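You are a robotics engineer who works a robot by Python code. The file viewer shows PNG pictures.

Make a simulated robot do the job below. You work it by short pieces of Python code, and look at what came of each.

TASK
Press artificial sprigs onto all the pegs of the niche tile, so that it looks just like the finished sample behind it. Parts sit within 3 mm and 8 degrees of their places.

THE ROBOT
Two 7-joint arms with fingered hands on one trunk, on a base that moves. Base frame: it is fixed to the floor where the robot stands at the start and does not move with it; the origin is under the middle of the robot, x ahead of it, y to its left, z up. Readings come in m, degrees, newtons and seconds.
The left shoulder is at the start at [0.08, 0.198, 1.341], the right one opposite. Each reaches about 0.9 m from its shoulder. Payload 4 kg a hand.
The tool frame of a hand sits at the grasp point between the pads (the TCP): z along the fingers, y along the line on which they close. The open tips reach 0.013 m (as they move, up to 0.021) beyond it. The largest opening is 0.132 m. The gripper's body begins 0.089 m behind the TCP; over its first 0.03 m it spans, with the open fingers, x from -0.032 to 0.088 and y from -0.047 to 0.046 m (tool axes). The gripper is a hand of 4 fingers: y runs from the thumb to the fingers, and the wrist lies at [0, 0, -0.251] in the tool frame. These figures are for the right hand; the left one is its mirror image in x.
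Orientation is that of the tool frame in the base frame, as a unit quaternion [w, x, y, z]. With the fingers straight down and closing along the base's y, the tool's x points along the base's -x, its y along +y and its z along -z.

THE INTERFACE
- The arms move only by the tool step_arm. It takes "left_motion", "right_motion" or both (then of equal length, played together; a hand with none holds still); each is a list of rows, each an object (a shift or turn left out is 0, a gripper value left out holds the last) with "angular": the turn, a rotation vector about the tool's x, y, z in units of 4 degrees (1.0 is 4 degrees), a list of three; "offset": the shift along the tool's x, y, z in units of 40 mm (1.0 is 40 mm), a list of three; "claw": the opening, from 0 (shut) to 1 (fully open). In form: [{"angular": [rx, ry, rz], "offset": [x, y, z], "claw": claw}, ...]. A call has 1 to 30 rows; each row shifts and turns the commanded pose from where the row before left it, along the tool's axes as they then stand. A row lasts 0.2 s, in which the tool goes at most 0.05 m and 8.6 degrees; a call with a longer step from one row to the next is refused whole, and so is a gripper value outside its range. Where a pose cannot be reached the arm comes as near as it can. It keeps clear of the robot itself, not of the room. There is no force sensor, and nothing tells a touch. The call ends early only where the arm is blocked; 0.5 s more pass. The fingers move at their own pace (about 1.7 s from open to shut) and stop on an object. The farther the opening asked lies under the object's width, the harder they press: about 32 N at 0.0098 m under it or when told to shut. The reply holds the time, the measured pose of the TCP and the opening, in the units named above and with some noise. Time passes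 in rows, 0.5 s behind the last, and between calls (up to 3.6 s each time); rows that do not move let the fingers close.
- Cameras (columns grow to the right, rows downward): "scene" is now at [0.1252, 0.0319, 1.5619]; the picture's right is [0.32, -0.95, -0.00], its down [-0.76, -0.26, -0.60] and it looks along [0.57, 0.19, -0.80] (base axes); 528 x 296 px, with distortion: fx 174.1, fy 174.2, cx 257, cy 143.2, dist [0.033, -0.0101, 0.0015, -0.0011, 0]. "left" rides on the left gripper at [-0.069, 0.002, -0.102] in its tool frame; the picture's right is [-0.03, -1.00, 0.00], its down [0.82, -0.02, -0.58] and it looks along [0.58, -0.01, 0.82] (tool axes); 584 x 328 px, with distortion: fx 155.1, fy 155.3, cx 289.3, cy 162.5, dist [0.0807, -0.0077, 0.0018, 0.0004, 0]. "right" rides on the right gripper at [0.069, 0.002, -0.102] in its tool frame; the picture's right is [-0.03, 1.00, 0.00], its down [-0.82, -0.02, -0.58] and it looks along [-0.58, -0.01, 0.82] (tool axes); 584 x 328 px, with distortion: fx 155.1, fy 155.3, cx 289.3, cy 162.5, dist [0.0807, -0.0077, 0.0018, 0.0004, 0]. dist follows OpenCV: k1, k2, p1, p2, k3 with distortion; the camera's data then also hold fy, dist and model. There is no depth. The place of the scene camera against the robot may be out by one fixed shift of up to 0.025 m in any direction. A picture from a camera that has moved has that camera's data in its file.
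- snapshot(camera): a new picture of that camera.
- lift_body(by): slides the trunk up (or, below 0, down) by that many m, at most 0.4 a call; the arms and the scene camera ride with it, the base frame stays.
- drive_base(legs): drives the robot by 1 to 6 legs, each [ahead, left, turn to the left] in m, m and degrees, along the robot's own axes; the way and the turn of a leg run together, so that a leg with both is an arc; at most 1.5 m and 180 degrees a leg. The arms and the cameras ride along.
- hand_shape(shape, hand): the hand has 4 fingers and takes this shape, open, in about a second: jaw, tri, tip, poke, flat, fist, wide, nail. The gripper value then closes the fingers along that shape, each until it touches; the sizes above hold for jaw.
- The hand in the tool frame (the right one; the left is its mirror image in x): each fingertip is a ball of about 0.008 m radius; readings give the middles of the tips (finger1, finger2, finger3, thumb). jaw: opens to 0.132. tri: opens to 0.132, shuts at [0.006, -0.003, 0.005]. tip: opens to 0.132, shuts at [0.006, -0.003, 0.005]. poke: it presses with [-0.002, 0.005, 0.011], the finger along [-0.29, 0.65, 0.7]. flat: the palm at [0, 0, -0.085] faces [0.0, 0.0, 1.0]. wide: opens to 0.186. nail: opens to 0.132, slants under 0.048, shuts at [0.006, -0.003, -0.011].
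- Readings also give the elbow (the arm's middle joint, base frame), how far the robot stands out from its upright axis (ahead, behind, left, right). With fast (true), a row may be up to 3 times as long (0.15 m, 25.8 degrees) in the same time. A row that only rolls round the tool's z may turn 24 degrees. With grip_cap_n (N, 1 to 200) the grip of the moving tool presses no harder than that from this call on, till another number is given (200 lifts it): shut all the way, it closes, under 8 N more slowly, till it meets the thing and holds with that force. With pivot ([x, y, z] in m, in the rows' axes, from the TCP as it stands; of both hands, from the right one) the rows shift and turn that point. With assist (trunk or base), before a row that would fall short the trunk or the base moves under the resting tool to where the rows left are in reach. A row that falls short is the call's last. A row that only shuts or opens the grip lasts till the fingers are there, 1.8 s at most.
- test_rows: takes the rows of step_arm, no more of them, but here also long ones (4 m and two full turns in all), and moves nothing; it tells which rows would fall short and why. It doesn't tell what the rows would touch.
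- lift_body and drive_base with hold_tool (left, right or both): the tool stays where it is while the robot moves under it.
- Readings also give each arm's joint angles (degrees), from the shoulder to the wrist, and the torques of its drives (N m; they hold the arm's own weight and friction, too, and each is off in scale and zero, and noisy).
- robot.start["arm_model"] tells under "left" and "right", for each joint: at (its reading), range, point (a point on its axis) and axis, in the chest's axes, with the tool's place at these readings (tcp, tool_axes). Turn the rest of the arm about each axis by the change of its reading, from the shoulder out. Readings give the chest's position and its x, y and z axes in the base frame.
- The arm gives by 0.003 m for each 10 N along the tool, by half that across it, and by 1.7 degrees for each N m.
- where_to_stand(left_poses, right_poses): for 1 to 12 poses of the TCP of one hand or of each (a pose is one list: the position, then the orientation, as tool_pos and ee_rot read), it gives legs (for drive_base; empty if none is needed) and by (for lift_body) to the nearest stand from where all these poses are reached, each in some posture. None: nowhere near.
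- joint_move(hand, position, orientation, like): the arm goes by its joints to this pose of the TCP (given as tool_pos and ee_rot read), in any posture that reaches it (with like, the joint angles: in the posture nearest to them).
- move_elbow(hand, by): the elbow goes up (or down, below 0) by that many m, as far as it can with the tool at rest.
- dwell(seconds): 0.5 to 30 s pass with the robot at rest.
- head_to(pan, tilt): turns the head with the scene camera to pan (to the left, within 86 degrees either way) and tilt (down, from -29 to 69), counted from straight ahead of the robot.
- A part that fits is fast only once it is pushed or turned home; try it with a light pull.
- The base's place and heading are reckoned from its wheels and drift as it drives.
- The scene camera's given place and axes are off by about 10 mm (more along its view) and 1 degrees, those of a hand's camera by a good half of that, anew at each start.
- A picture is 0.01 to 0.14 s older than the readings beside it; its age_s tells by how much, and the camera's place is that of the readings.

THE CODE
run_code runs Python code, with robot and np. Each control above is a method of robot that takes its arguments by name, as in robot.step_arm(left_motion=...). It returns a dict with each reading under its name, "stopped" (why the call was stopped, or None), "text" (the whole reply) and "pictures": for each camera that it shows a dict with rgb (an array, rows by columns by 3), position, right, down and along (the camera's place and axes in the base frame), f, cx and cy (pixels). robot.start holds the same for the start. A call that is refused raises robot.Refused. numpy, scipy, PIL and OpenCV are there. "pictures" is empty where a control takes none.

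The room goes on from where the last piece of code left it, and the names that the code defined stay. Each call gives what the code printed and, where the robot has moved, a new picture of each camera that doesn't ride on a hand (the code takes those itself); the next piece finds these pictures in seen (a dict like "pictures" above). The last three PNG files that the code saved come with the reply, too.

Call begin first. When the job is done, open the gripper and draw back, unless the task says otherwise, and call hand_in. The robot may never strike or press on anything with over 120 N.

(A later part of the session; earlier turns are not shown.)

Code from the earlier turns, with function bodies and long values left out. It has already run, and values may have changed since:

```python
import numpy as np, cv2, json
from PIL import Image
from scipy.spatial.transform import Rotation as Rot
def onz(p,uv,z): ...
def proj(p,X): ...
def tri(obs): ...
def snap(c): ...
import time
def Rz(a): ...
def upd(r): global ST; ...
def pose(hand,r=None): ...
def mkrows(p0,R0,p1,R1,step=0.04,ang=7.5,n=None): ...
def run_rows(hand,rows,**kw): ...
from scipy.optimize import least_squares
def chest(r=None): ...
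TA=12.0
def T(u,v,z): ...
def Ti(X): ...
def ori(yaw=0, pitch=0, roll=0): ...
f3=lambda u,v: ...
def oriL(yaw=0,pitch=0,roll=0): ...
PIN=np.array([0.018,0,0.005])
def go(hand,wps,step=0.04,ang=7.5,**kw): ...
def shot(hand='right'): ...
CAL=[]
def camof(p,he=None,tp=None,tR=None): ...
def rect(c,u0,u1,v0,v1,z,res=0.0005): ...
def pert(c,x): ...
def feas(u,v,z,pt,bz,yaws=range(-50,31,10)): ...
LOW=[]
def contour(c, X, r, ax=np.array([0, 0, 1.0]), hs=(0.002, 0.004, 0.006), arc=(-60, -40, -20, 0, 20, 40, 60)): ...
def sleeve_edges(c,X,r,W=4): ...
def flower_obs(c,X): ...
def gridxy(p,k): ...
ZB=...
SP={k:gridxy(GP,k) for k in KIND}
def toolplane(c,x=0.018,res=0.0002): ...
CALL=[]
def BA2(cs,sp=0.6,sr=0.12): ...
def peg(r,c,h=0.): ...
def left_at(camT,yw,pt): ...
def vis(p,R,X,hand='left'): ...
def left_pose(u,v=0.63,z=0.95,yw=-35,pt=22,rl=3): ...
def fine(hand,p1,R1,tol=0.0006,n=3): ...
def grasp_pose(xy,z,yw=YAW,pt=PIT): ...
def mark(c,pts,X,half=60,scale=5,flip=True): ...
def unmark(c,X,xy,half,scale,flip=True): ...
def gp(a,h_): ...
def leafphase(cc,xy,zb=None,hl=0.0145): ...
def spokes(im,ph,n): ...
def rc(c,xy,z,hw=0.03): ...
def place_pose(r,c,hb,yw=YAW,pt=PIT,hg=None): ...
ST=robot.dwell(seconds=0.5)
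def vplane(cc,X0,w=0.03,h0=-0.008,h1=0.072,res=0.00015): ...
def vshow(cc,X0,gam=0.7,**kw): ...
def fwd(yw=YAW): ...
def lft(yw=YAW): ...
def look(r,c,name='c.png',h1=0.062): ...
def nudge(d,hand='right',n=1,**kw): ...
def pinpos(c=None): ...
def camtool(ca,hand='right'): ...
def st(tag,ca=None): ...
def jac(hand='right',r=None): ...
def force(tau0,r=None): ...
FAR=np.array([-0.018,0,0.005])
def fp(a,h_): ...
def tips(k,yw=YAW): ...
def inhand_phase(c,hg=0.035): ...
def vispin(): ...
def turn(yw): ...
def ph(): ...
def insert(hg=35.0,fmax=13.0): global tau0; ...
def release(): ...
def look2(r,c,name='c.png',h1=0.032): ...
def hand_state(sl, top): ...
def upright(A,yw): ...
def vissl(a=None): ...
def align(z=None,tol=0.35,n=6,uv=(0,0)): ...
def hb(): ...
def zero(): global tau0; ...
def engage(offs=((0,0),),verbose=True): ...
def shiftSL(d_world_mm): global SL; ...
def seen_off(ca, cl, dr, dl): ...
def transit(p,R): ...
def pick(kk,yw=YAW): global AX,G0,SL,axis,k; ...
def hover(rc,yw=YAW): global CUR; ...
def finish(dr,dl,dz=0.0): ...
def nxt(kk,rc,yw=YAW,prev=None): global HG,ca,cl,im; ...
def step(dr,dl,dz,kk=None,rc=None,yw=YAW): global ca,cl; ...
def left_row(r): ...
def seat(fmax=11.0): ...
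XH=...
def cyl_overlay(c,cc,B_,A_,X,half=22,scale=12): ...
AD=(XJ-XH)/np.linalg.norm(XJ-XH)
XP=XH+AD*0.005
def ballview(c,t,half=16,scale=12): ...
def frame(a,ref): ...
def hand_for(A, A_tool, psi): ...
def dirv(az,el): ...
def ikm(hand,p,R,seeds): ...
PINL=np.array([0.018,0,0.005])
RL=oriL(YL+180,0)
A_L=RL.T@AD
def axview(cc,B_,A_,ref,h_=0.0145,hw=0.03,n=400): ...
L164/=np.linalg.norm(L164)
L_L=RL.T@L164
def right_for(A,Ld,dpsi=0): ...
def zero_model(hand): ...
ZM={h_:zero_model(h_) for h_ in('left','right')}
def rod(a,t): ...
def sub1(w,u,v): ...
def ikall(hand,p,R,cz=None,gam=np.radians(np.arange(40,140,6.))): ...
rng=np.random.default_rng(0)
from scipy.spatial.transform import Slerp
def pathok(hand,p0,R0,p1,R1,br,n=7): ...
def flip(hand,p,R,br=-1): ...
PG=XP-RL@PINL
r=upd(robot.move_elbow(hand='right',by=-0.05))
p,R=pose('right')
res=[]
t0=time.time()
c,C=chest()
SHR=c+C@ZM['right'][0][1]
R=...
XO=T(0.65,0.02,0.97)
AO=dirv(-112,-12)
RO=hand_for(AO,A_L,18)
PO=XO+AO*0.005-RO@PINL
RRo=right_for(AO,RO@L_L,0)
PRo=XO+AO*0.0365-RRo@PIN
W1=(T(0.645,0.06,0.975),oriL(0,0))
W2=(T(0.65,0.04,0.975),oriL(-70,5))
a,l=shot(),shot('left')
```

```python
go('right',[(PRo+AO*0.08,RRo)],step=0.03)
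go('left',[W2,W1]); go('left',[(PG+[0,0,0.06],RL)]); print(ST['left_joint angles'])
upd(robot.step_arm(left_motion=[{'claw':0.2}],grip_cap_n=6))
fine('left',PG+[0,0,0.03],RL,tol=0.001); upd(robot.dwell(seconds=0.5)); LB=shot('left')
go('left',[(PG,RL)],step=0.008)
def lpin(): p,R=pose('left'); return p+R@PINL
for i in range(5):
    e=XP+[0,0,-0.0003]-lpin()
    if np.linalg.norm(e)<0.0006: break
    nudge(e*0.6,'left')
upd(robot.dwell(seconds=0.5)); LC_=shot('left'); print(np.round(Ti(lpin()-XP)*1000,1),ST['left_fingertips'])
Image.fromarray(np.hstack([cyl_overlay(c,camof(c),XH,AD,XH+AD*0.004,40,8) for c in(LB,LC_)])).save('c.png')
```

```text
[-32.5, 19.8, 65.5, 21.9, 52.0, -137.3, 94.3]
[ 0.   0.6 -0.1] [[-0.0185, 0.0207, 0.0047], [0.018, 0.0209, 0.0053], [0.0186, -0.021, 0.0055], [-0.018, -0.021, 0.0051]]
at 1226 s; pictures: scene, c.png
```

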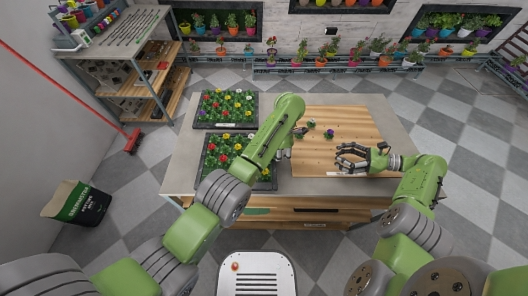

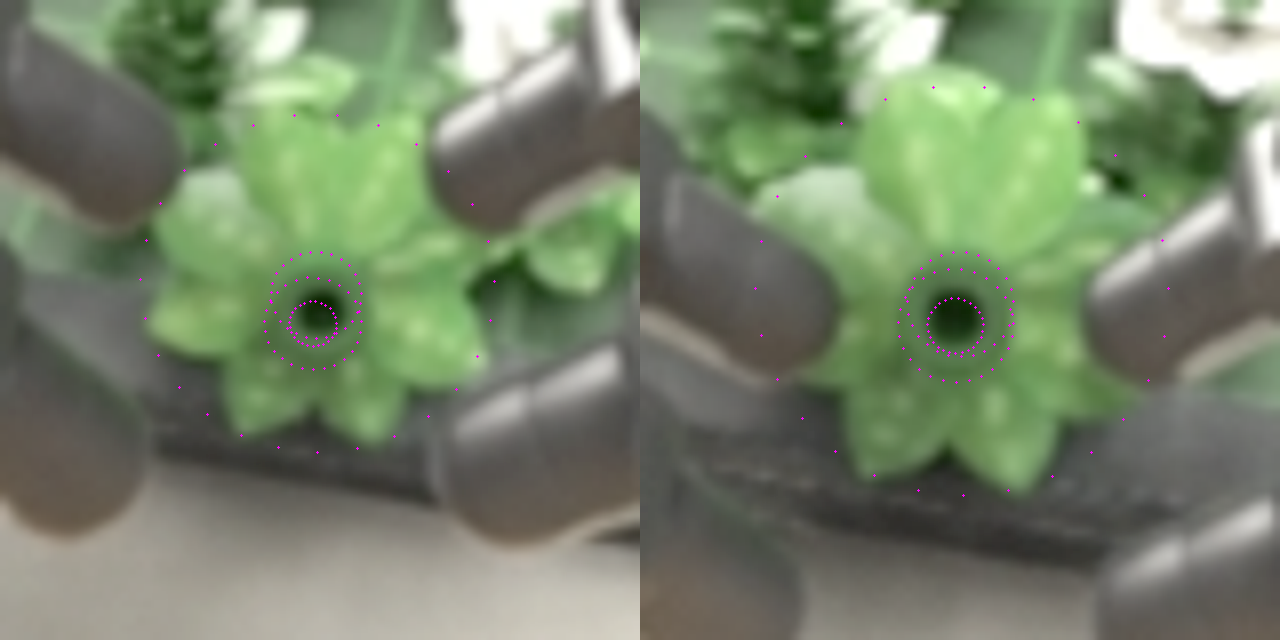

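```python
upd(robot.step_arm(left_motion=[{'claw':0.13},{}],grip_cap_n=6)); upd(robot.step_arm(left_motion=[{'claw':0.05},{},{}],grip_cap_n=6)); print(ST['left_fingertips'])
L1=shot('left'); p,R=pose('left'); S_L=R.T@(XH-p); A_L=R.T@AD; L_L=R.T@L164
nudge(-AD*0.012+[0,0,0.003],'left',n=4); L2_=shot('left'); print(ST['left_fingertips'])
def lov(c): return cyl_overlay(c,camof(c),c['tp']+c['tR']@S_L,c['tR']@A_L,c['tp']+c['tR']@(S_L+A_L*0.004),40,6)
Image.fromarray(np.hstack([lov(L1),lov(L2_)])).save('c.png')
```

```text
[[-0.0174, 0.0107, 0.004], [0.0185, 0.0129, 0.0065], [0.0181, -0.0136, 0.0065], [-0.0187, -0.012, 0.0048]]
[[-0.0181, 0.0119, 0.005], [0.0186, 0.0121, 0.0052], [0.0177, -0.0117, 0.0062], [-0.0187, -0.012, 0.0048]]
at 1230 s; pictures: scene, c.png
```

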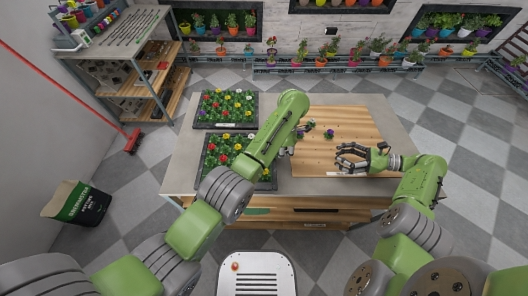

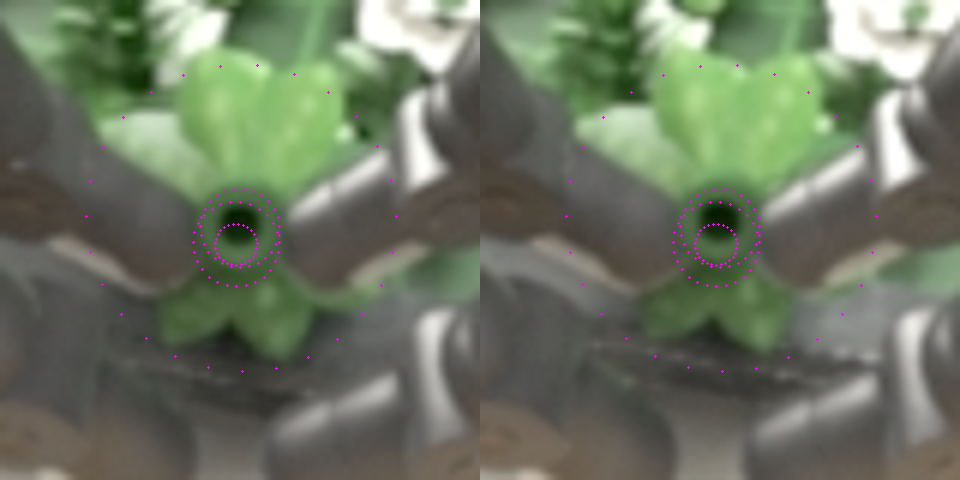

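```python
nudge(-AD*0.02+[0,0,0.022],'left',n=5); La=shot('left'); print(ST['left_fingertips'])
nudge(T(0,-0.09,0.0),'left',n=5); Lb=shot('left'); print(ST['left_fingertips'])
upd(robot.dwell(seconds=2)); Lc=shot('left'); print(ST['left_fingertips'])
Image.fromarray(np.hstack([lov(La),lov(Lb),lov(Lc)])).save('c.png')
```

```text
[[-0.0181, 0.0119, 0.005], [0.0186, 0.0121, 0.0052], [0.0178, -0.0119, 0.0056], [-0.0187, -0.012, 0.0048]]
[[-0.0181, 0.0119, 0.005], [0.0183, 0.0121, 0.0055], [0.0178, -0.0119, 0.0056], [-0.0187, -0.012, 0.0048]]
[[-0.0181, 0.0119, 0.005], [0.0186, 0.0115, 0.0054], [0.0179, -0.0109, 0.0058], [-0.0187, -0.012, 0.0048]]
at 1235 s; pictures: scene, c.png
```

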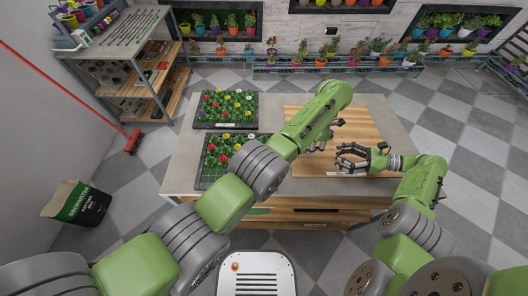

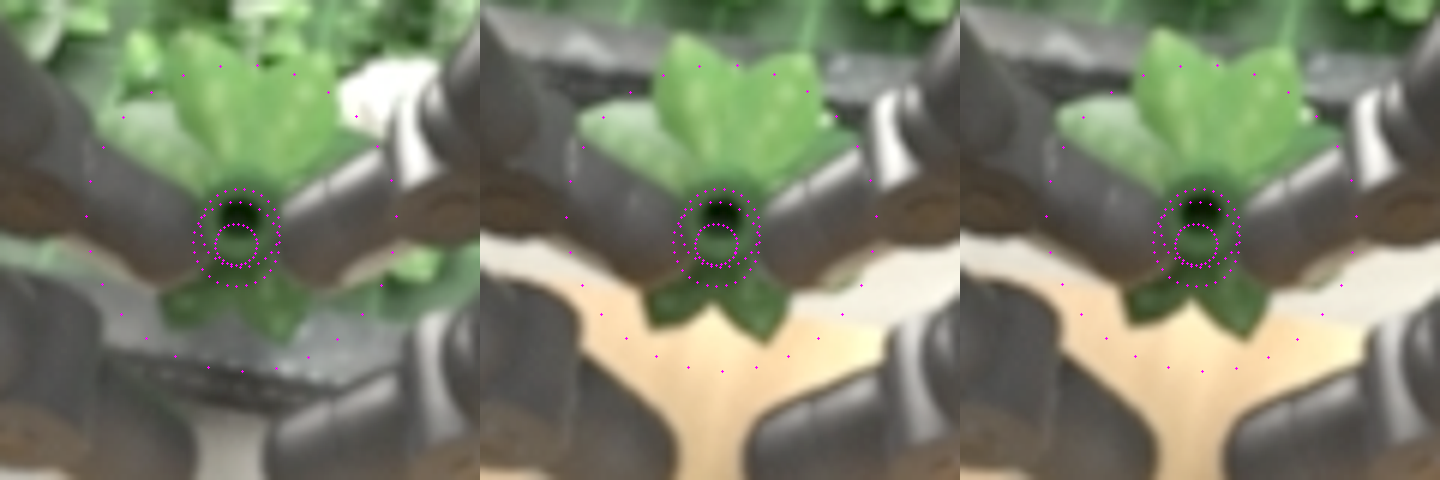

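```python
p,R=pose('left'); hole_now=p+R@S_L; d=T(0.646,-0.015,0.8895)-hole_now; print(np.round(Ti(d),3))
Ld=shot('left')
run_rows('left',mkrows(p,R,p+d*[1,1,0.4],R,n=2)+mkrows(p,R,p+d*[0,0,0.6],R,n=3)); Le=shot('left'); print(ST['left_fingertips'])
Image.fromarray(np.hstack([lov(Ld),lov(Le)])).save('c.png')
```

```text
[ 0.011 -0.048 -0.054]
[[-0.0181, 0.0119, 0.005], [0.0186, 0.0115, 0.0054], [0.0179, -0.0109, 0.0058], [-0.0187, -0.012, 0.0048]]
at 1237 s; pictures: scene, c.png
```

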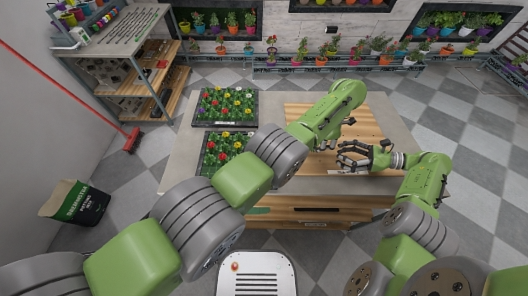

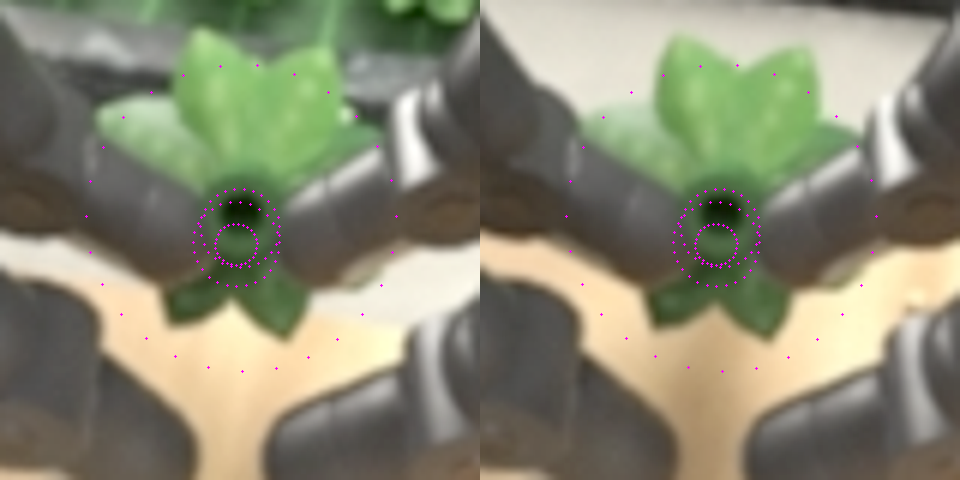

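```python
nudge([0,0,-0.006],'left',n=4); La=shot('left')
upd(robot.step_arm(left_motion=[{'claw':0.09},{},{'claw':0.13},{},{'claw':0.2},{}],grip_cap_n=6)); upd(robot.dwell(seconds=1.5)); Lb=shot('left')
nudge([0,0,0.05],'left',n=5); upd(robot.step_arm(left_motion=[{'claw':0.6}])); Lc=shot('left'); a=shot()
XD=T(0.645,0.0,0.875)
Image.fromarray(np.hstack([lov(La),lov(Lb),mark(Lc,[XD],XD,40,6)])).save('c.png')
```

```text
at 1244 s; pictures: scene, c.png
```

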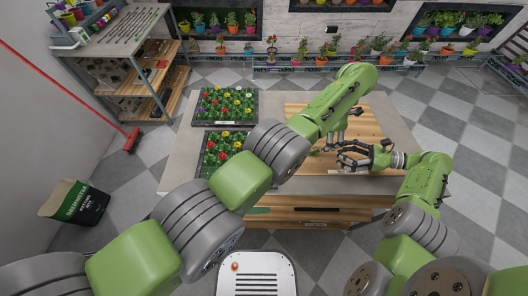

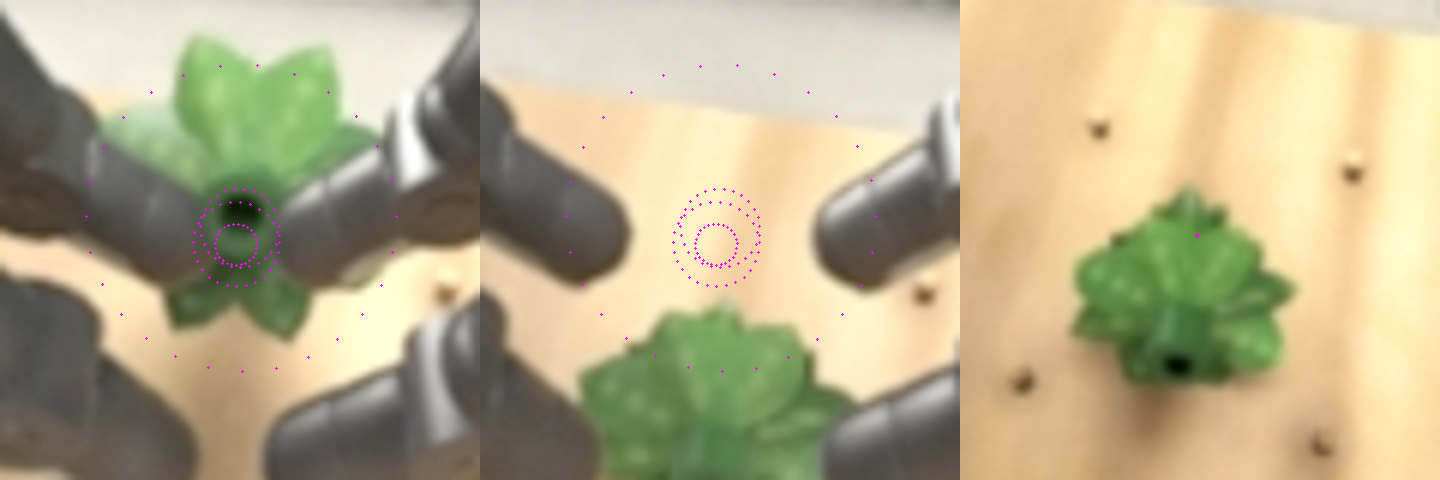

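```python
LV=Lc
p,R=pose('left'); go('left',[(p+[0,0,0.05],R)]); go('left',[(T(0.62,0.30,1.01),oriL(30,15))]); go('left',[(T(0.58,0.57,1.0),oriL(-35,22,3))]); print(ST['left_joint angles'])
upd(robot.step_arm(left_motion=[{'claw':0.08}]))
p,R=pose('right'); go('right',[(T(0.62,-0.12,0.99),ori(30,20))]); print(ST['right_joint angles'])
upd(robot.step_arm(right_motion=[{'claw':0.9}]))
XD=T(0.645,-0.015,0.875); V=[]
for (u,v,z,yw,pt) in [(0.635,-0.05,0.93,85,10),(0.61,-0.04,0.925,45,25),(0.595,-0.015,0.915,5,35),(0.68,-0.015,0.94,5,0)]:
    r=go('right',[(T(u,v,z+0.02),ori(yw,pt)),(T(u,v,z),ori(yw,pt))])
    if r is not None: upd(robot.dwell(seconds=0.5)); V.append(shot()); print(ST['right_joint angles'])
g=[mark(c,[XD],XD,36,6) for c in V]
Image.fromarray(np.hstack(g)).save('c.png')
```

```text
[32.7, -19.6, 75.8, 70.5, 84.1, -151.4, -84.0]
[28.2, -12.7, 74.2, 62.0, 76.3, -145.4, -80.8]
[15.1, -3.1, 66.8, 46.6, 69.0, -145.7, -128.0]
[22.1, -26.1, 72.9, 65.1, 67.0, -125.1, -106.2]
STOPPED: stopped in row 6 (right hand): the arm was blocked (arm near the robot's body); the commanded pose is now the measured one
right at [ 0.5997 -0.0244  0.932 ] err mm [ 6.6 -8.2 17. ] deg [-1.69  2.43 11.86] []
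[16.5, -40.3, 69.0, 87.2, 50.2, -106.5, -85.9]
[5.1, 5.6, 71.7, 30.2, 51.7, -136.5, -48.3]
at 1269 s; pictures: scene, c.png
```

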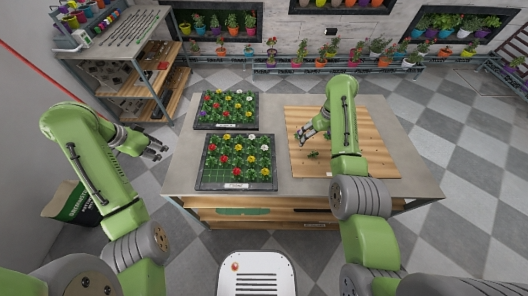

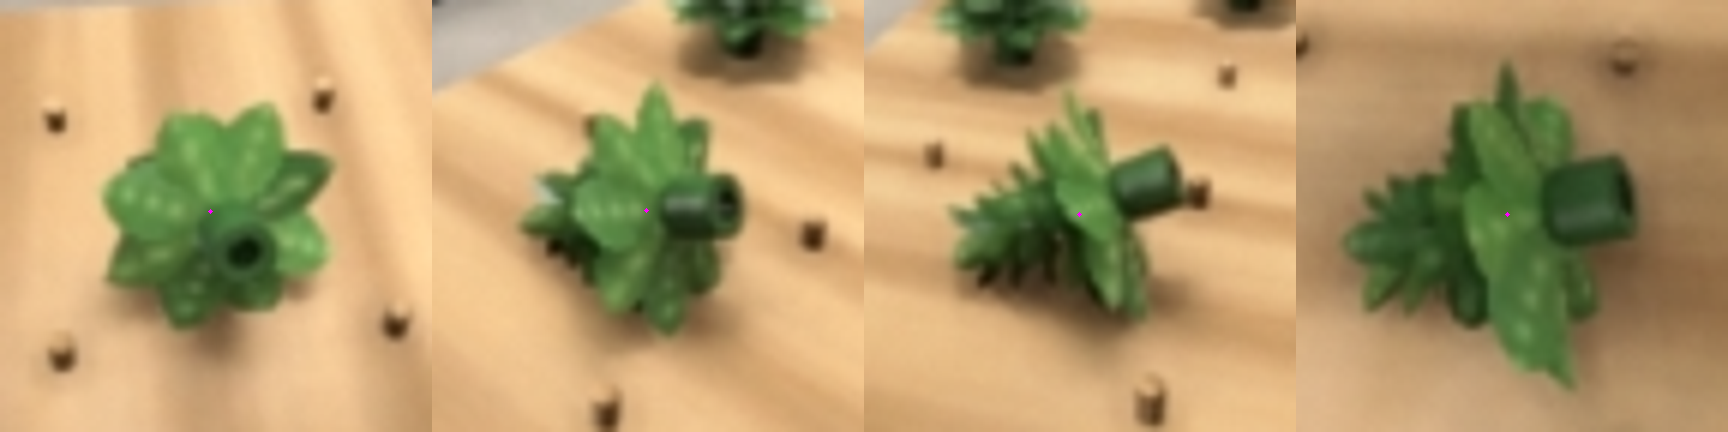

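```python
cams=[camof(c) for c in V]
def tri_px(lst,half=36,scale=6): return tri([(cams[i],unmark(V[i],XD,xy,half,scale)) for i,xy in lst])
XH,e=tri_px([(0,(244,252)),(1,(295,205)),(2,(310,172)),(3,(328,193))]); print(np.round(Ti(XH)*1000,1),e)
XT,e=tri_px([(1,(100,215)),(2,(95,243)),(3,(58,248))]); print(np.round(Ti(XT)*1000,1),e)
AD=(XT-XH)/np.linalg.norm(XT-XH); a_=Ti(AD); YA=np.degrees(np.arctan2(a_[1],a_[0])); print(a_,YA,np.degrees(np.arcsin(a_[2])),np.linalg.norm(XT-XH))
Image.fromarray(np.hstack([cyl_overlay(c,cc,XH,AD,XD,36,6) for c,cc in zip(V,cams)])).save('d.png')
XS=XH+AD*0.004; Rk=ori(YA,8)
def kp(z,back=0): return np.array([XS[0],XS[1],ZB+z])-back*fwd(YA)-Rk@FAR,Rk
print([(round(s_[0]),np.round(s_[1])) for s_ in ikall('right',*kp(0.03)) if s_[1][5]<0][:1],[(round(s_[0]),np.round(s_[1])) for s_ in ikall('right',*kp(0.03)) if s_[1][5]>0][:1])
```

```text
[648.  -33.9 885.3] [array([0.9, 0.3]), array([-0.7,  0.7]), array([-0.2, -1. ]), array([0.3, 0.9])]
[639.   11.2 865.2] [array([-1.3,  1.2]), array([ 1.2, -1. ]), array([-0.5, -0.9])]
[-0.179584    0.89817507 -0.40128684] 101.30680321107381 -23.658649497625024 0.05026686281002037
[(24, array([  13.,    4.,   58.,   43.,   62., -140., -147.]))] [(24, array([ 13.,   4.,  58.,  43., 134., 140., -76.]))]
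at 1269 s; pictures: d.png
```

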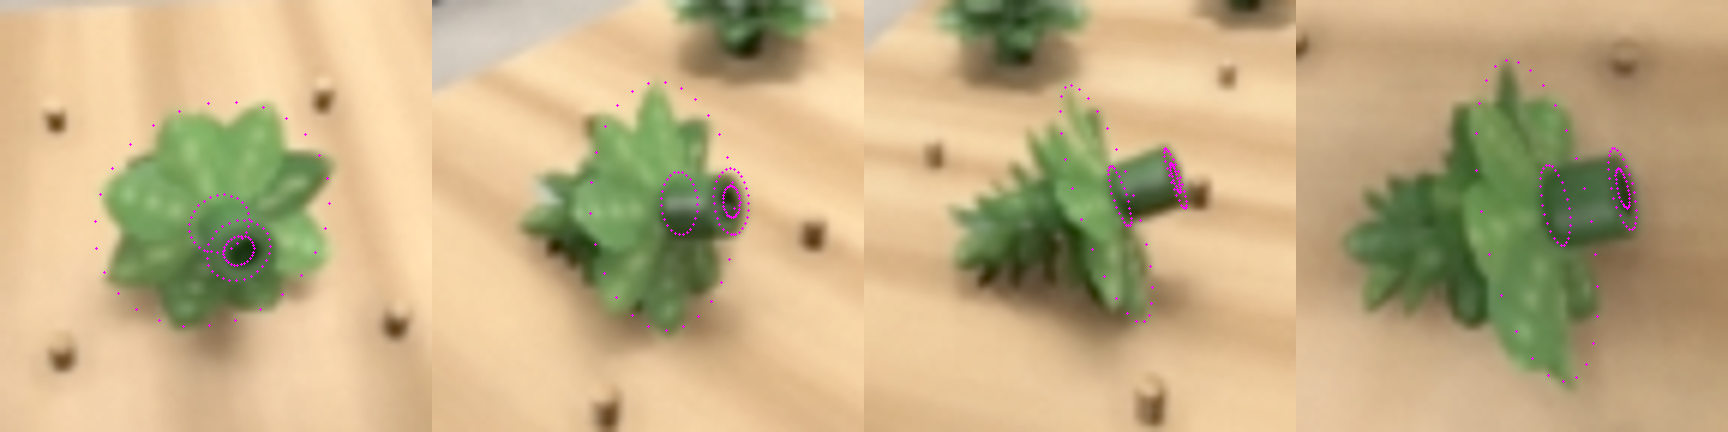

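```python
XC=XH+AD*0.018; Rk=ori(YA,15)
def kp(a,z): return np.array([XC[0],XC[1],ZB+z])+a*fwd(YA)-Rk@PIN,Rk
go('right',[(T(0.66,-0.02,0.97),ori(50,10))]); upd(robot.step_arm(right_motion=[{'claw':0.02}],grip_cap_n=7))
go('right',[kp(0.027,0.08)]); print(ST['right_joint angles']); fine('right',*kp(0.027,0.08),tol=0.001)
go('right',[kp(0.027,0.037)],step=0.008)
g=[mark(shot(),[XC],XC,50,4)]
for a,z in [(0.018,0.036),(0.011,0.038),(0.004,0.040),(-0.003,0.041),(-0.010,0.041)]:
    go('right',[kp(a,z)],step=0.002); g.append(mark(shot(),[XC],XC,50,4)); print(np.round((pinpos()-[XC[0],XC[1],ZB])@Rz(TA+YA)*1000,1))
Image.fromarray(np.vstack([np.hstack(g[:3]),np.hstack(g[3:])])).save('c.png')
```

```text
[8.0, -3.0, 73.6, 38.9, 77.1, -150.1, -131.7]
[16.7  0.3 34.5]
[12.6  0.3 36.9]
[ 2.4  0.4 40.1]
[-2.8 -0.8 41.6]
[-11.    0.6  39.1]
at 1286 s; pictures: scene, c.png
```

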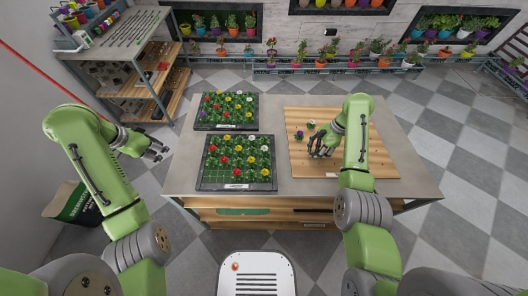

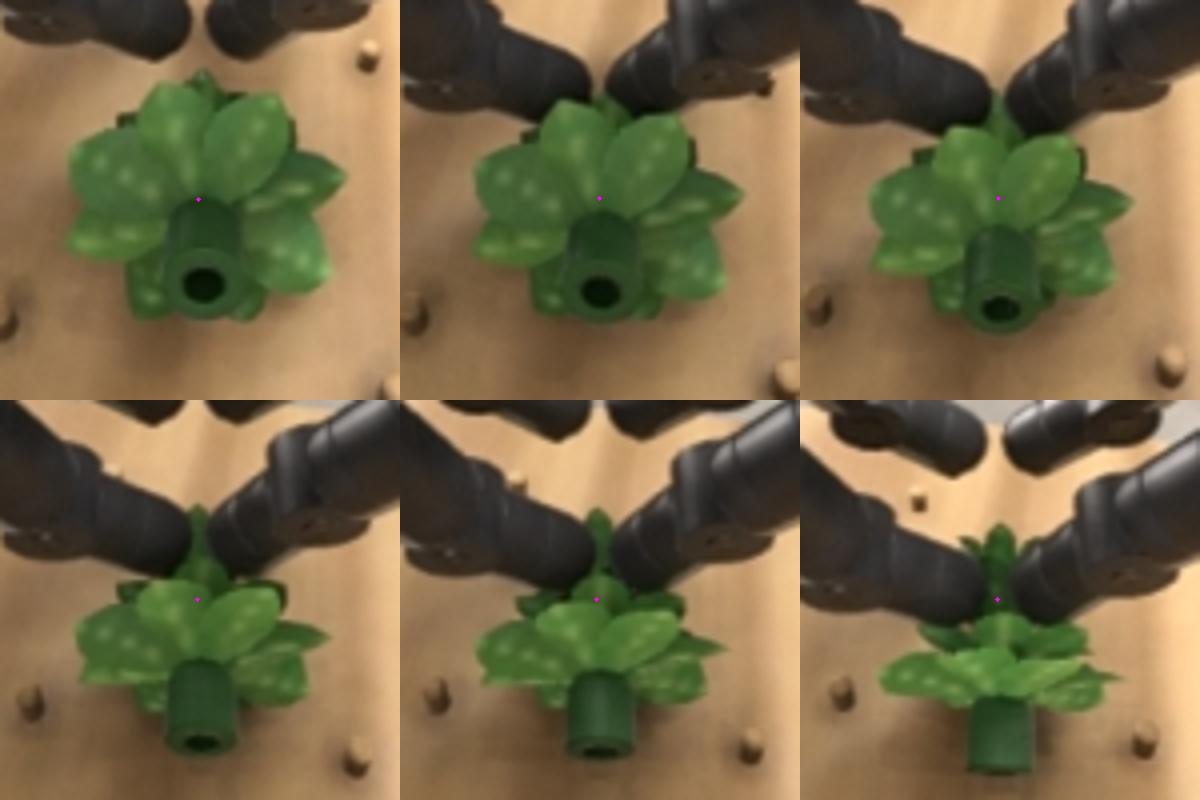

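```python
go('right',[kp(-0.013,0.041)],step=0.002); g=[mark(shot(),[XC],XC,50,4)]
go('right',[kp(-0.013,0.048)],step=0.0015); g.append(mark(shot(),[XC],XC,50,4))
go('right',[kp(-0.013,0.08)],step=0.005); upd(robot.dwell(seconds=1)); g.append(mark(shot(),[XC],XC,50,4))
Image.fromarray(np.hstack(g)).save('c.png')
```

```text
at 1291 s; pictures: scene, c.png
```

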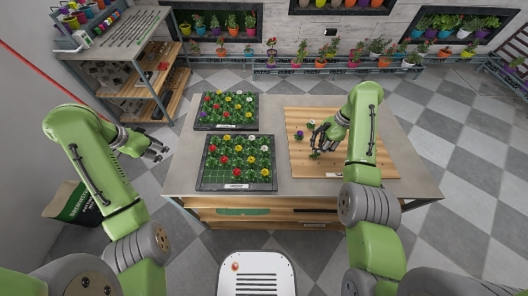

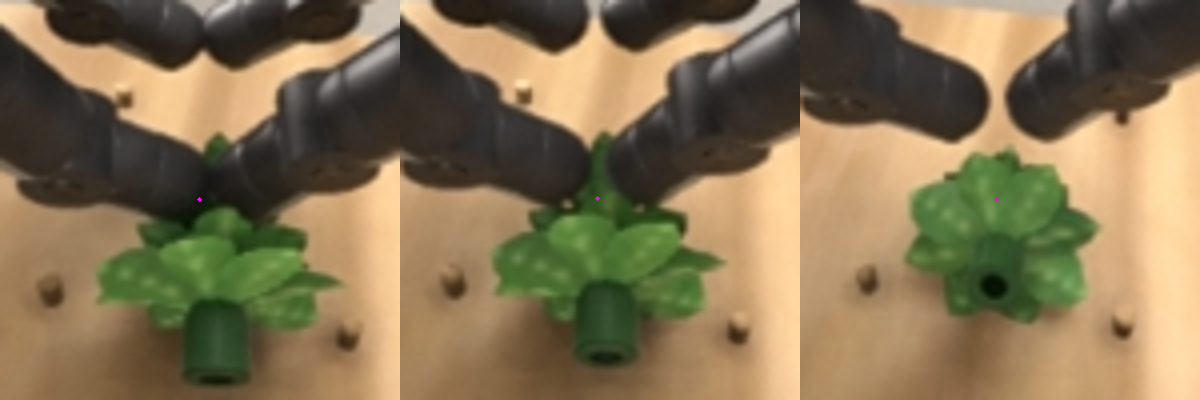

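```python
go('right',[kp(-0.013,0.11)])
g=[]
for z in [0.869,0.873]:
    g.append(np.hstack([rect(camof(CAL[i]),0.46,0.56,0.27,0.40,z,0.0003) for i in [8,9]]+[rect(camof(CALL[2]),0.46,0.56,0.27,0.40,z,0.0003)]))
Image.fromarray(np.vstack(g)).save('c.png')
# plane sweeps: height at which two views agree best
def sweep(ca_,cb_,box,zs):
    out=[]
    for z in zs:
        a=cv2.cvtColor(rect(ca_,*box,z,0.0006),cv2.COLOR_RGB2GRAY).astype(float); b=cv2.cvtColor(rect(cb_,*box,z,0.0006),cv2.COLOR_RGB2GRAY).astype(float)
        m=(a>0)&(b>0); out.append(np.corrcoef(a[m],b[m])[0,1] if m.sum()>100 else -1)
    i=int(np.argmax(out)); return round(zs[i],4),round(out[i],2)
print('label',sweep(camof(CAL[8]),camof(CAL[9]),(0.492,0.514,0.27,0.34),np.arange(0.86,0.885,0.0005)))
c=camof(CAL[8])
for uv in [(1245-1168,915-656),(1190-1168,840-656)]: print(Ti(onz(c,(583-uv[0],327-uv[1]),0.85)[0]))
print('board edge',[Ti(onz(camof(LOW[0]),f3(500+100,333+380),z)[0]).round(3) for z in(0.858,)])
```

```text
label (np.float64(0.871), np.float64(0.77))
[0.47405014 0.38113462 0.85      ]
[0.4808373  0.47982699 0.85      ]
board edge [array([0.546, 0.08 , 0.858])]
at 1292 s; pictures: scene, c.png
```

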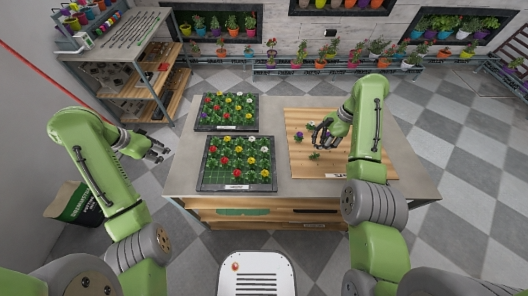

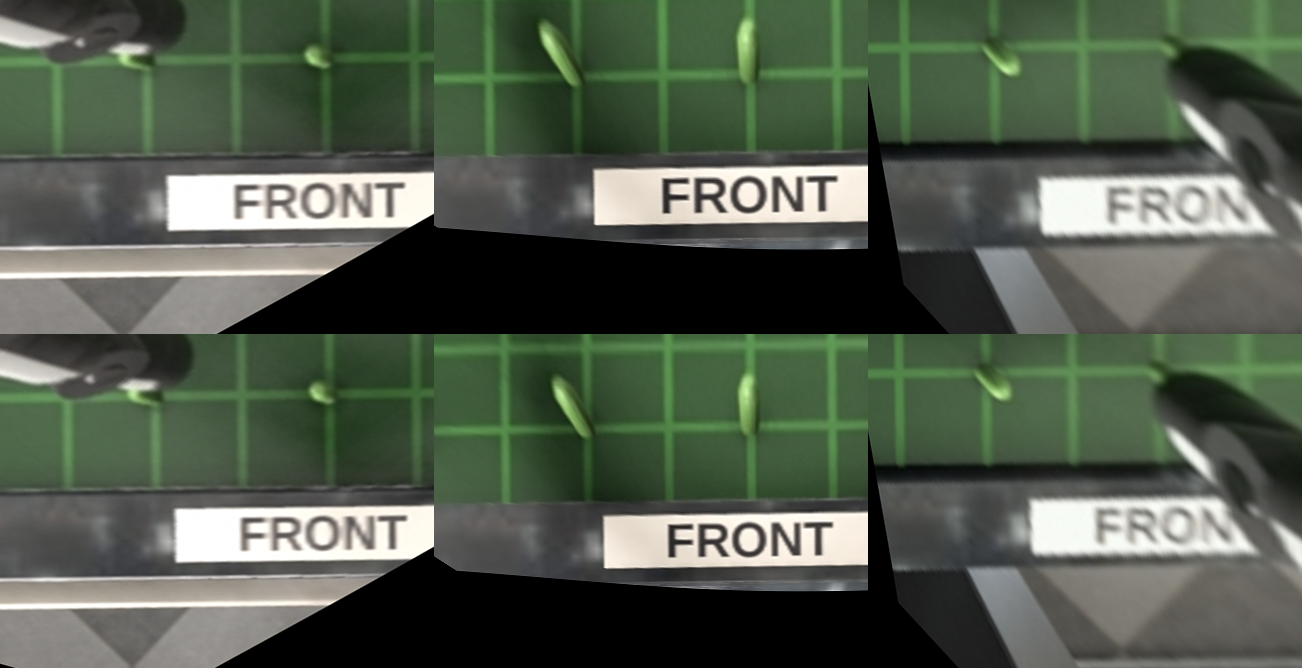

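```python
def trace(hand,wps,br,cz=None,n=6):
    prev=None
    for (p0,R0),(p1,R1) in zip(wps[:-1],wps[1:]):
        sl=Slerp([0,1],Rot.from_matrix([R0,R1]))
        for t in np.linspace(0,1,n)[(0 if prev is None else 1):]:
            S_=[s_ for s_ in ikall(hand,p0+(p1-p0)*t,sl(t).as_matrix(),cz,np.radians(np.arange(10,140,6.))) if s_[1][5]*br>0]
            if prev is not None: S_=[s_ for s_ in S_ if np.abs(s_[1][4:]-prev[4:]).max()<60]
            if not S_: print('  fail at',round(t,2),None if prev is None else np.round(prev)); return False
            prev=S_[0][1]
        print('  ',round(S_[0][0]),np.round(prev))
    return True
def farp(X,R): return X-R@FAR,R
for br in(-1,1):
  for yw in(0,20):
    print(br,yw)
    trace('right',[farp(T(0.642,0.0,0.872),ori(-79,7)),farp(T(0.60,0.08,0.96),ori(-150,-20)),farp(T(0.56,0.26,0.97),ori(180+yw,-80)),farp(peg(0,1,0.045),ori(180+yw,-107))],br)
```

```text
-1 0
   28 [  -3.  -23.   67.   80.   59. -134.  117.]
  fail at 1.0 [-51. -28.  22. 118. -28. -74. 157.]
-1 20
   28 [  -3.  -23.   67.   80.   59. -134.  117.]
   17 [-47. -39.  28. 111. -45. -40. 155.]
  fail at 0.2 [-47. -39.  28. 111. -45. -40. 155.]
1 0
  fail at 1.0 [ -2.  -0.  32.  98. 119. 159. 163.]
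1 20
  fail at 1.0 [ -2.  -0.  32.  98. 119. 159. 163.]
at 1292 s; pictures: none, as the robot has not moved
```

```python
G_=np.radians(np.arange(10,140,6.))
for hand in('right','left'):
  for yw in(-40,-20,0,20,40):
    R=ori(180+yw,-107) if hand=='right' else oriL(180+yw,-107); F_=FAR if hand=='right' else PINL
    S_=ikall(hand,peg(0,1,0.042)-R@F_,R,None,G_)
    print(hand,yw,[(round(s_[0]),np.round(s_[1]).astype(int).tolist()) for br in(1,-1) for s_ in [x for x in S_ if x[1][5]*br>0][:1]])
for hand,R,F_ in(('right',ori(-79,7),FAR),('left',oriL(-79,7),PINL)):
    S_=ikall(hand,T(0.642,0,0.872)-R@F_,R,None,G_); print('grasp',hand,[(round(s_[0]),np.round(s_[1]).astype(int).tolist()) for br in(1,-1) for s_ in [x for x in S_ if x[1][5]*br>0][:1]])
```

```text
right -40 []
right -20 [(13, [-74, 33, 4, 15, 32, 130, -11]), (13, [-74, 33, 4, 15, -54, -130, -97])]
right 0 [(35, [-72, -4, 30, 38, 36, 100, -1]), (35, [-72, -4, 30, 38, -82, -100, -119])]
right 20 [(43, [-64, -23, 42, 45, 30, 72, 24]), (43, [-64, -23, 42, 45, -110, -72, -116])]
right 40 [(39, [-47, -18, 13, 75, 0, 44, 67]), (10, [-47, -37, 72, 18, -154, -65, -79])]
left -40 [(29, [32, -37, 38, 63, -97, 99, 119]), (21, [32, -17, -5, 92, 141, -96, 4])]
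left -20 [(28, [13, -38, 16, 86, -58, 63, 111]), (8, [13, -38, 16, 86, 156, -63, -35])]
left 0 [(29, [-28, -37, 13, 88, 19, 59, 42]), (29, [-28, -37, 13, 88, -129, -59, -106])]
left 20 [(28, [-49, -38, 36, 66, 36, 95, 3]), (28, [-49, -38, 36, 66, -86, -95, -120])]
left 40 [(41, [-53, -14, 15, 69, 33, 121, -23]), (41, [-53, -14, 15, 69, -64, -121, -120])]
grasp right [(31, [-3, -4, 56, 54, 124, 133, 122]), (31, [-3, -4, 56, 54, 42, -133, 39])]
grasp left [(14, [-40, 40, 21, 33, 150, 107, 16]), (31, [-40, 40, 21, 33, 39, -107, -95])]
at 1292 s; pictures: none, as the robot has not moved
```

```python
KP=(0,2); XPIN=T(*SP[KP],ZB); HD=45
def lev(hd,pt): return ori(hd-180,-pt)
wps=[farp(T(0.642,0.0,0.872),ori(-79,7)),farp(T(0.63,-0.04,0.91),ori(-110,-30)),farp(XPIN+[0,0,0.06],lev(HD,88)),farp(XPIN+[0,0,0.036],lev(HD,88))]
trace('right',wps,-1)
upd(robot.step_arm(right_motion=[{'claw':0.9}]))
XD=T(0.645,-0.012,0.875); V=[]
for (u,v,z,yw,pt) in [(0.635,-0.05,0.93,85,10),(0.61,-0.04,0.925,45,25),(0.68,-0.015,0.93,5,0),(0.62,0.0,0.925,-25,25),(0.64,0.0,0.925,-79,7)]:
    r=go('right',[(T(u,v,z+0.02),ori(yw,pt)),(T(u,v,z),ori(yw,pt))])
    if r is not None: upd(robot.dwell(seconds=0.5)); V.append(shot()); print(ST['right_joint angles'])
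g=[mark(c,[XD],XD,40,7) for c in V]; g.append(g[0]*0)
Image.fromarray(np.vstack([np.hstack(g[:3]),np.hstack(g[3:6])])).save('c.png')
```

```text
28 [  23.   -9.   67.   49.   80. -133.   55.]
   37 [  52.   -7.   37.   52.  127. -118.   32.]
   38 [  52.   -6.   40.   43.  126. -118.   25.]
[14.9, -3.6, 70.9, 41.2, 65.6, -142.0, -131.1]
[22.2, -28.5, 78.5, 59.5, 65.3, -122.0, -109.0]
[4.8, 5.4, 72.8, 25.2, 46.5, -129.4, -52.7]
[-3.9, -39.5, 83.6, 66.9, 22.3, -107.9, -28.2]
[-0.6, -9.7, 86.5, 28.9, 41.2, -131.7, 36.4]
at 1307 s; pictures: scene, c.png
```

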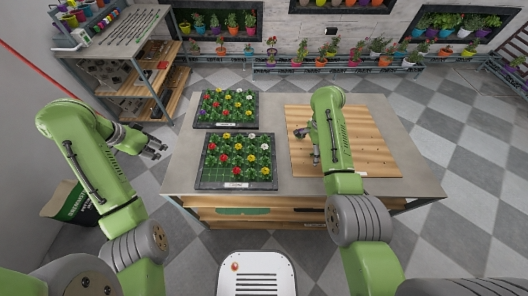

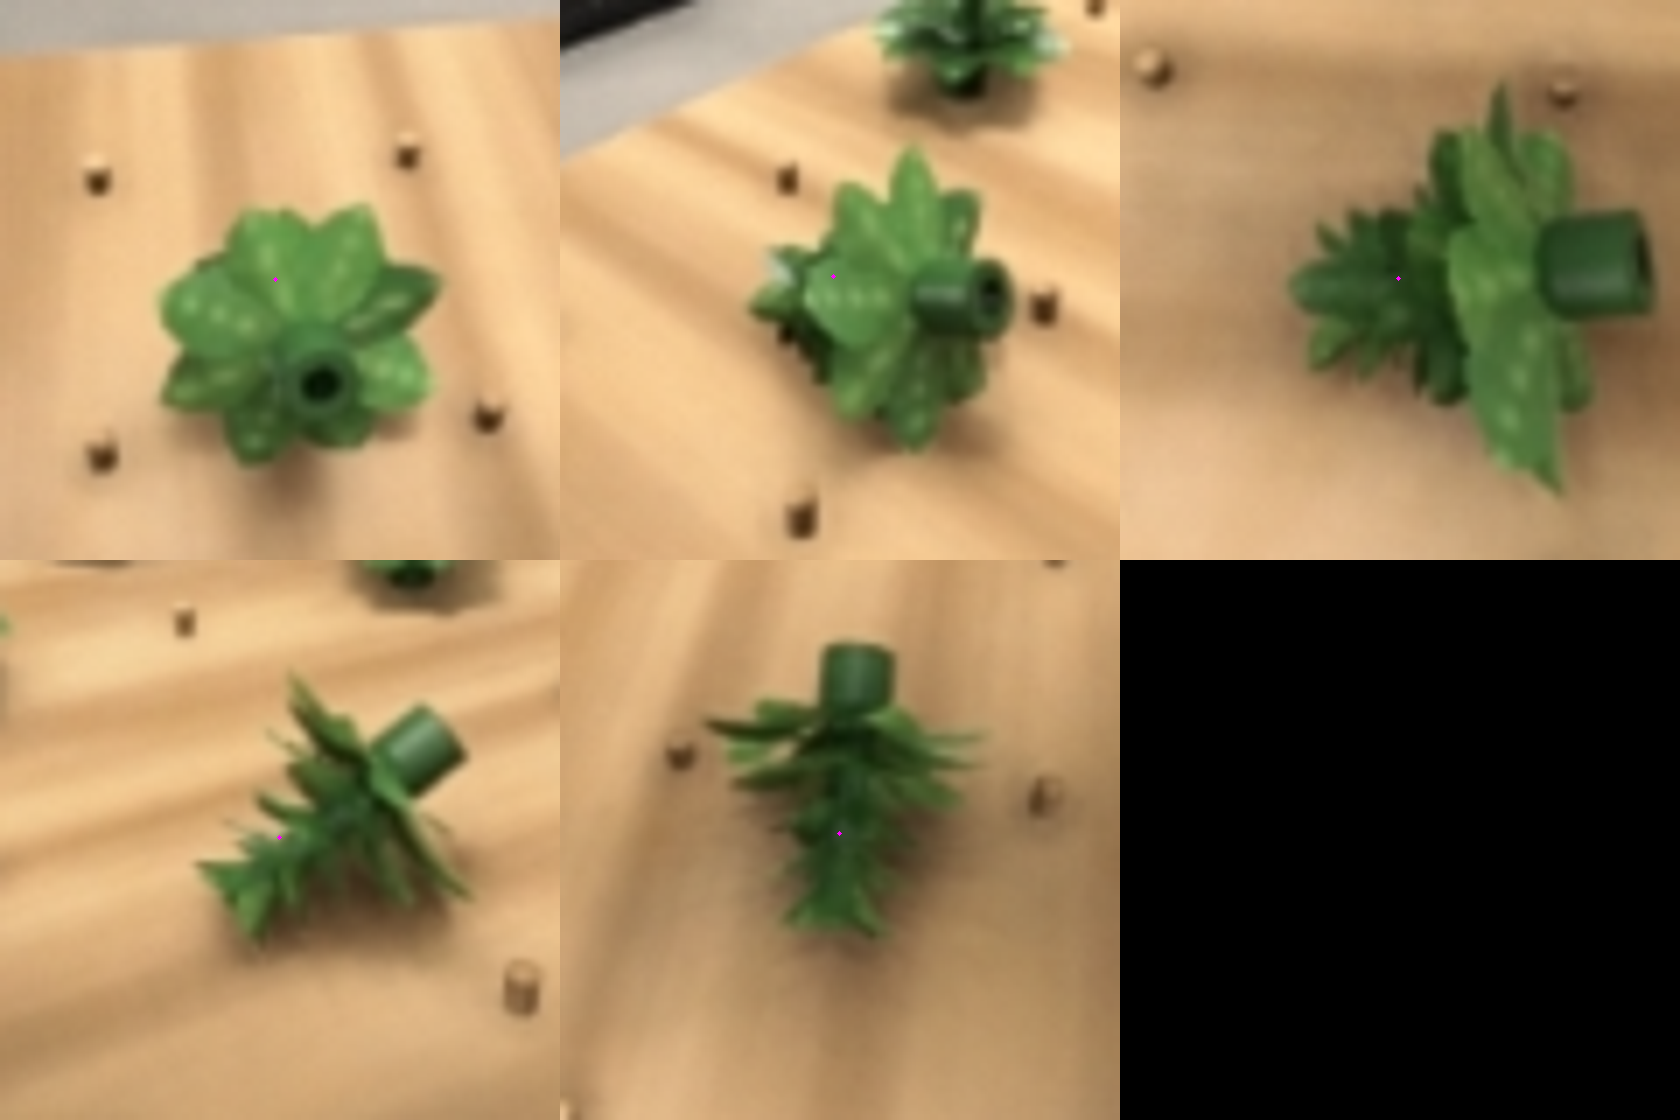

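```python
pins={0:[((0,0),(97,178)),((1,0),(407,153)),((0,1),(102,455)),((1,1),(487,415))],1:[((1,0),(227,178)),((1,1),(483,307)),((0,1),(241,517))],2:[((1,0),(33,67)),((1,1),(443,92))],3:[((1,1),(184,62)),((0,1),(520,428))],4:[((1,1),(121,195)),((0,1),(484,237))]}
holes={0:(321,383),1:(430,298),2:(524,262),3:(444,169),4:(297,92)}
line={3:[(385,208),(300,275),(240,325)],4:[(293,150),(285,260),(274,350)],2:[(430,268),(290,283),(210,292)],1:[(360,297)]}
um=lambda i,xy:unmark(V[i],XD,xy,40,7); cams=[camof(c) for c in V]
def fobj(x):
    X=T(*(x[:3]/1000)); A=dirv(x[3],x[4]); out=[]
    for i in range(5):
        d=x[6+6*i:12+6*i]; cc=pert(cams[i],d); out+=[d[:3]/0.7,d[3:]/0.12]
        for kk,xy in pins[i]: out.append((proj(cc,T(*SP[kk],ZB+x[5]/1000))[0]-um(i,xy))/0.4)
        out.append((proj(cc,X)[0]-um(i,holes[i]))/(0.3 if i<2 else 0.6))
        a,b=proj(cc,[X,X+A*0.045]); t=(b-a)/np.linalg.norm(b-a)
        for xy in line.get(i,[]): w=um(i,xy)-a; out.append([(w[0]*t[1]-w[1]*t[0])/0.7])
    return np.concatenate(out)
s_=least_squares(fobj,np.r_[648,-45,885,100,-24,3,np.zeros(30)],loss='soft_l1'); x=s_.x; sd=np.sqrt(np.diag(np.linalg.inv(s_.jac.T@s_.jac)))
print(np.round(x[:6],1),np.round(sd[:6],1),np.round(np.abs(s_.fun).max(),1)); print(np.round(x[6:].reshape(-1,6),2))
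XH=T(*(x[:3]/1000)); AD=dirv(x[3],x[4]); YA=x[3]; XN=XH+AD*0.0365; print('neck',np.round(Ti(XN)*1000,1),(XN[2]-ZB)*1000)
```

```text
[646.5 -43.2 886.4  93.8 -24.6   3.6] [0.3 0.4 0.7 1.  2.  0.6] 49.0
[[-1.66  0.04 -0.    0.    0.05  0.06]
 [-0.21  0.62  0.17  0.02  0.02  0.04]
 [-0.37  0.54 -0.32  0.02  0.03  0.04]
 [ 0.08  0.19 -0.42  0.01  0.04  0.  ]
 [-0.24 -0.68  0.66 -0.08 -0.   -0.05]]
neck [644.3 -10.1 871.2] 13.113542133598388
at 1307 s; pictures: none, as the robot has not moved
```

```python
for i in range(5):
    for j,(kk,xy) in enumerate(pins[i]):
        e={k2:np.linalg.norm(proj(cams[i],T(*SP[k2],ZB+0.0035))[0]-um(i,xy)) for k2 in SP}; kb=min(e,key=e.get); print(i,kk,kb,round(e[kb],1),end=' | '); pins[i][j]=(kb,xy)
s_=least_squares(fobj,x,loss='soft_l1'); x=s_.x; sd=np.sqrt(np.diag(np.linalg.inv(s_.jac.T@s_.jac)))
print(); print(np.round(x[:6],1),np.round(sd[:6],1),np.round(np.sort(np.abs(s_.fun))[-4:],1)); print(np.round(x[6:].reshape(-1,6),2))
XH=T(*(x[:3]/1000)); AD=dirv(x[3],x[4]); YA=x[3]; XN=XH+AD*0.0365; print('neck',np.round(Ti(XN)*1000,1),(XN[2]-ZB)*1000)
def axov(c,B_,A_,X,half=40,scale=7,cc=None):
    cc=cc or camof(c); im=cyl_overlay(c,cc,B_,A_,X,half,scale)[::-1,::-1].copy(); uv=proj(camof(c),X)[0]; u,v=int(round(uv[0])),int(round(uv[1]))
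    for h_ in np.arange(0.012,0.05,0.0035):
        w=(proj(cc,B_+A_*h_)[0]-[u-half,v-half]+0.5)*scale-0.5; cv2.circle(im,(int(round(w[0])),int(round(w[1]))),3 if abs(h_-0.0365)<1e-4 else 1,(255,255,0),-1)
    return im[::-1,::-1].copy()
Image.fromarray(np.hstack([axov(V[i],XH,AD,XD,36,7,pert(cams[i],x[6+6*i:12+6*i])) for i in(2,3,4)])).save('c.png')
```

```text
0 (0, 0) (0, 0) 1.4 | 0 (1, 0) (1, 0) 1.5 | 0 (0, 1) (0, 1) 1.7 | 0 (1, 1) (1, 1) 1.4 | 1 (1, 0) (1, 0) 0.7 | 1 (1, 1) (1, 1) 0.6 | 1 (0, 1) (0, 1) 0.9 | 2 (1, 0) (1, 0) 1.0 | 2 (1, 1) (1, 1) 0.9 | 3 (1, 1) (2, 1) 0.6 | 3 (0, 1) (0, 1) 0.6 | 4 (1, 1) (1, 1) 1.3 | 4 (0, 1) (0, 1) 1.1 | 
[646.6 -43.2 886.3  94.  -23.7   3.4] [0.3 0.3 0.7 1.  2.  0.6] [1.  1.2 1.3 2.3]
[[-1.63  0.01 -0.08 -0.01  0.05  0.06]
 [-0.25  0.55  0.13  0.01  0.03  0.04]
 [-0.35  0.54 -0.37  0.02  0.03  0.04]
 [-0.12  0.51 -0.17  0.03  0.01  0.04]
 [-0.27 -0.62  0.58 -0.07  0.   -0.05]]
neck [644.2  -9.9 871.7] 13.544042991078697
at 1307 s; pictures: c.png
```

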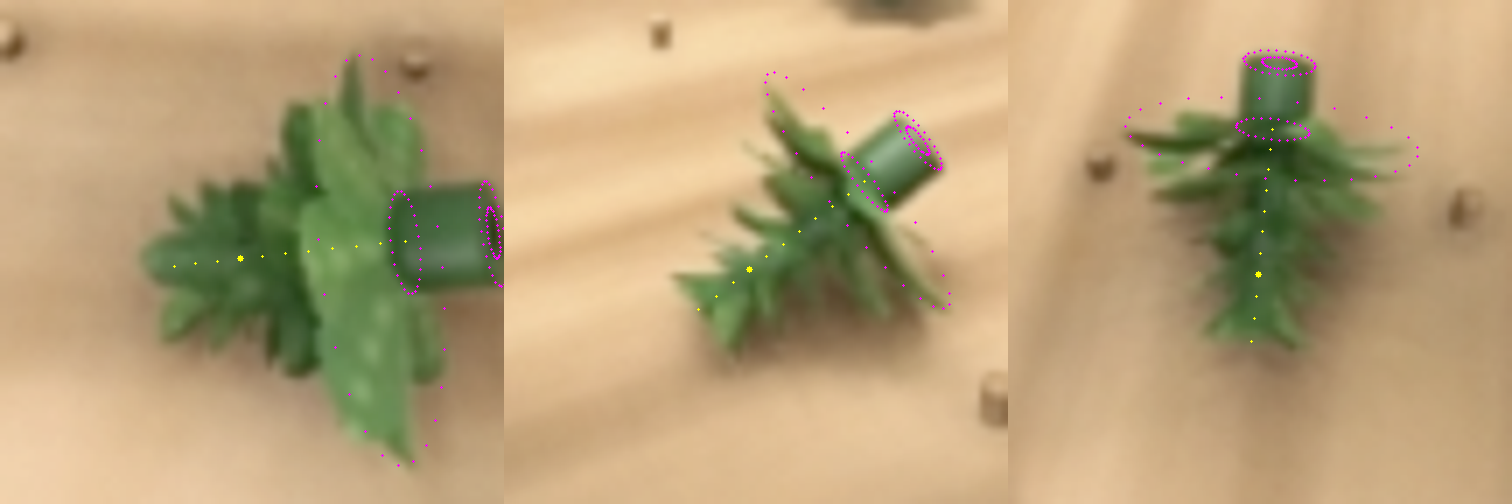

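```python
RG=ori(YA-180,7); PGr=XN+[0,0,0.0009]-RG@FAR
p,R=pose('right'); go('right',[(PGr+[0,0,0.06],RG)]); upd(robot.step_arm(right_motion=[{'claw':0.205}]))
WR=farp(T(0.63,-0.06,0.925),ori(-112,-32)); RLV=lev(HD,88)
go('right',[WR,farp(XPIN+[0,0,0.085],RLV)]); print(ST['right_joint angles'])
pl,Rl=left_pose(0.47,0.085,0.945,-105,25,-3); print(np.round(Ti(pl),3),[(round(s_[0]),np.round(s_[1])) for s_ in ikall('left',pl,Rl) if s_[1][5]<0][:1], vis(pl,Rl,[XPIN,XPIN+[0,0,0.06]]))
pl2,Rl2=left_pose(0.46,0.10,0.96,-5,25,3); print(np.round(Ti(pl2),3),[(round(s_[0]),np.round(s_[1])) for s_ in ikall('left',pl2,Rl2) if s_[1][5]<0][:1], vis(pl2,Rl2,[XPIN,XPIN+[0,0,0.06]]))
go('right',[farp(XPIN+[0,0,0.06],RLV)],step=0.01); a=shot(); l=shot('left'); S3=snap('scene')
Image.fromarray(a['rgb']).resize((1168,656),Image.LANCZOS).save('c.png'); Image.fromarray(S3['rgb']).crop((290,110,490,250)).resize((1000,700),Image.BICUBIC).save('s.png')
```

```text
[52.0, -21.7, 76.9, 23.4, 126.7, -118.0, 27.8]
[ 0.443 -0.02   0.883] [(41, array([ -49.,    2.,   44.,   66.,   66., -123.,  -98.]))] [[481.74054681 168.19906631]
 [528.08060203 236.82898715]]
[0.569 0.102 0.899] [(38, array([ -49.,   -0.,   40.,   78.,   25., -126.,   -8.]))] [[103.62890851 159.5986829 ]
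 [ 64.67725711 217.70156249]]
at 1315 s; pictures: scene, c.png, s.png
```

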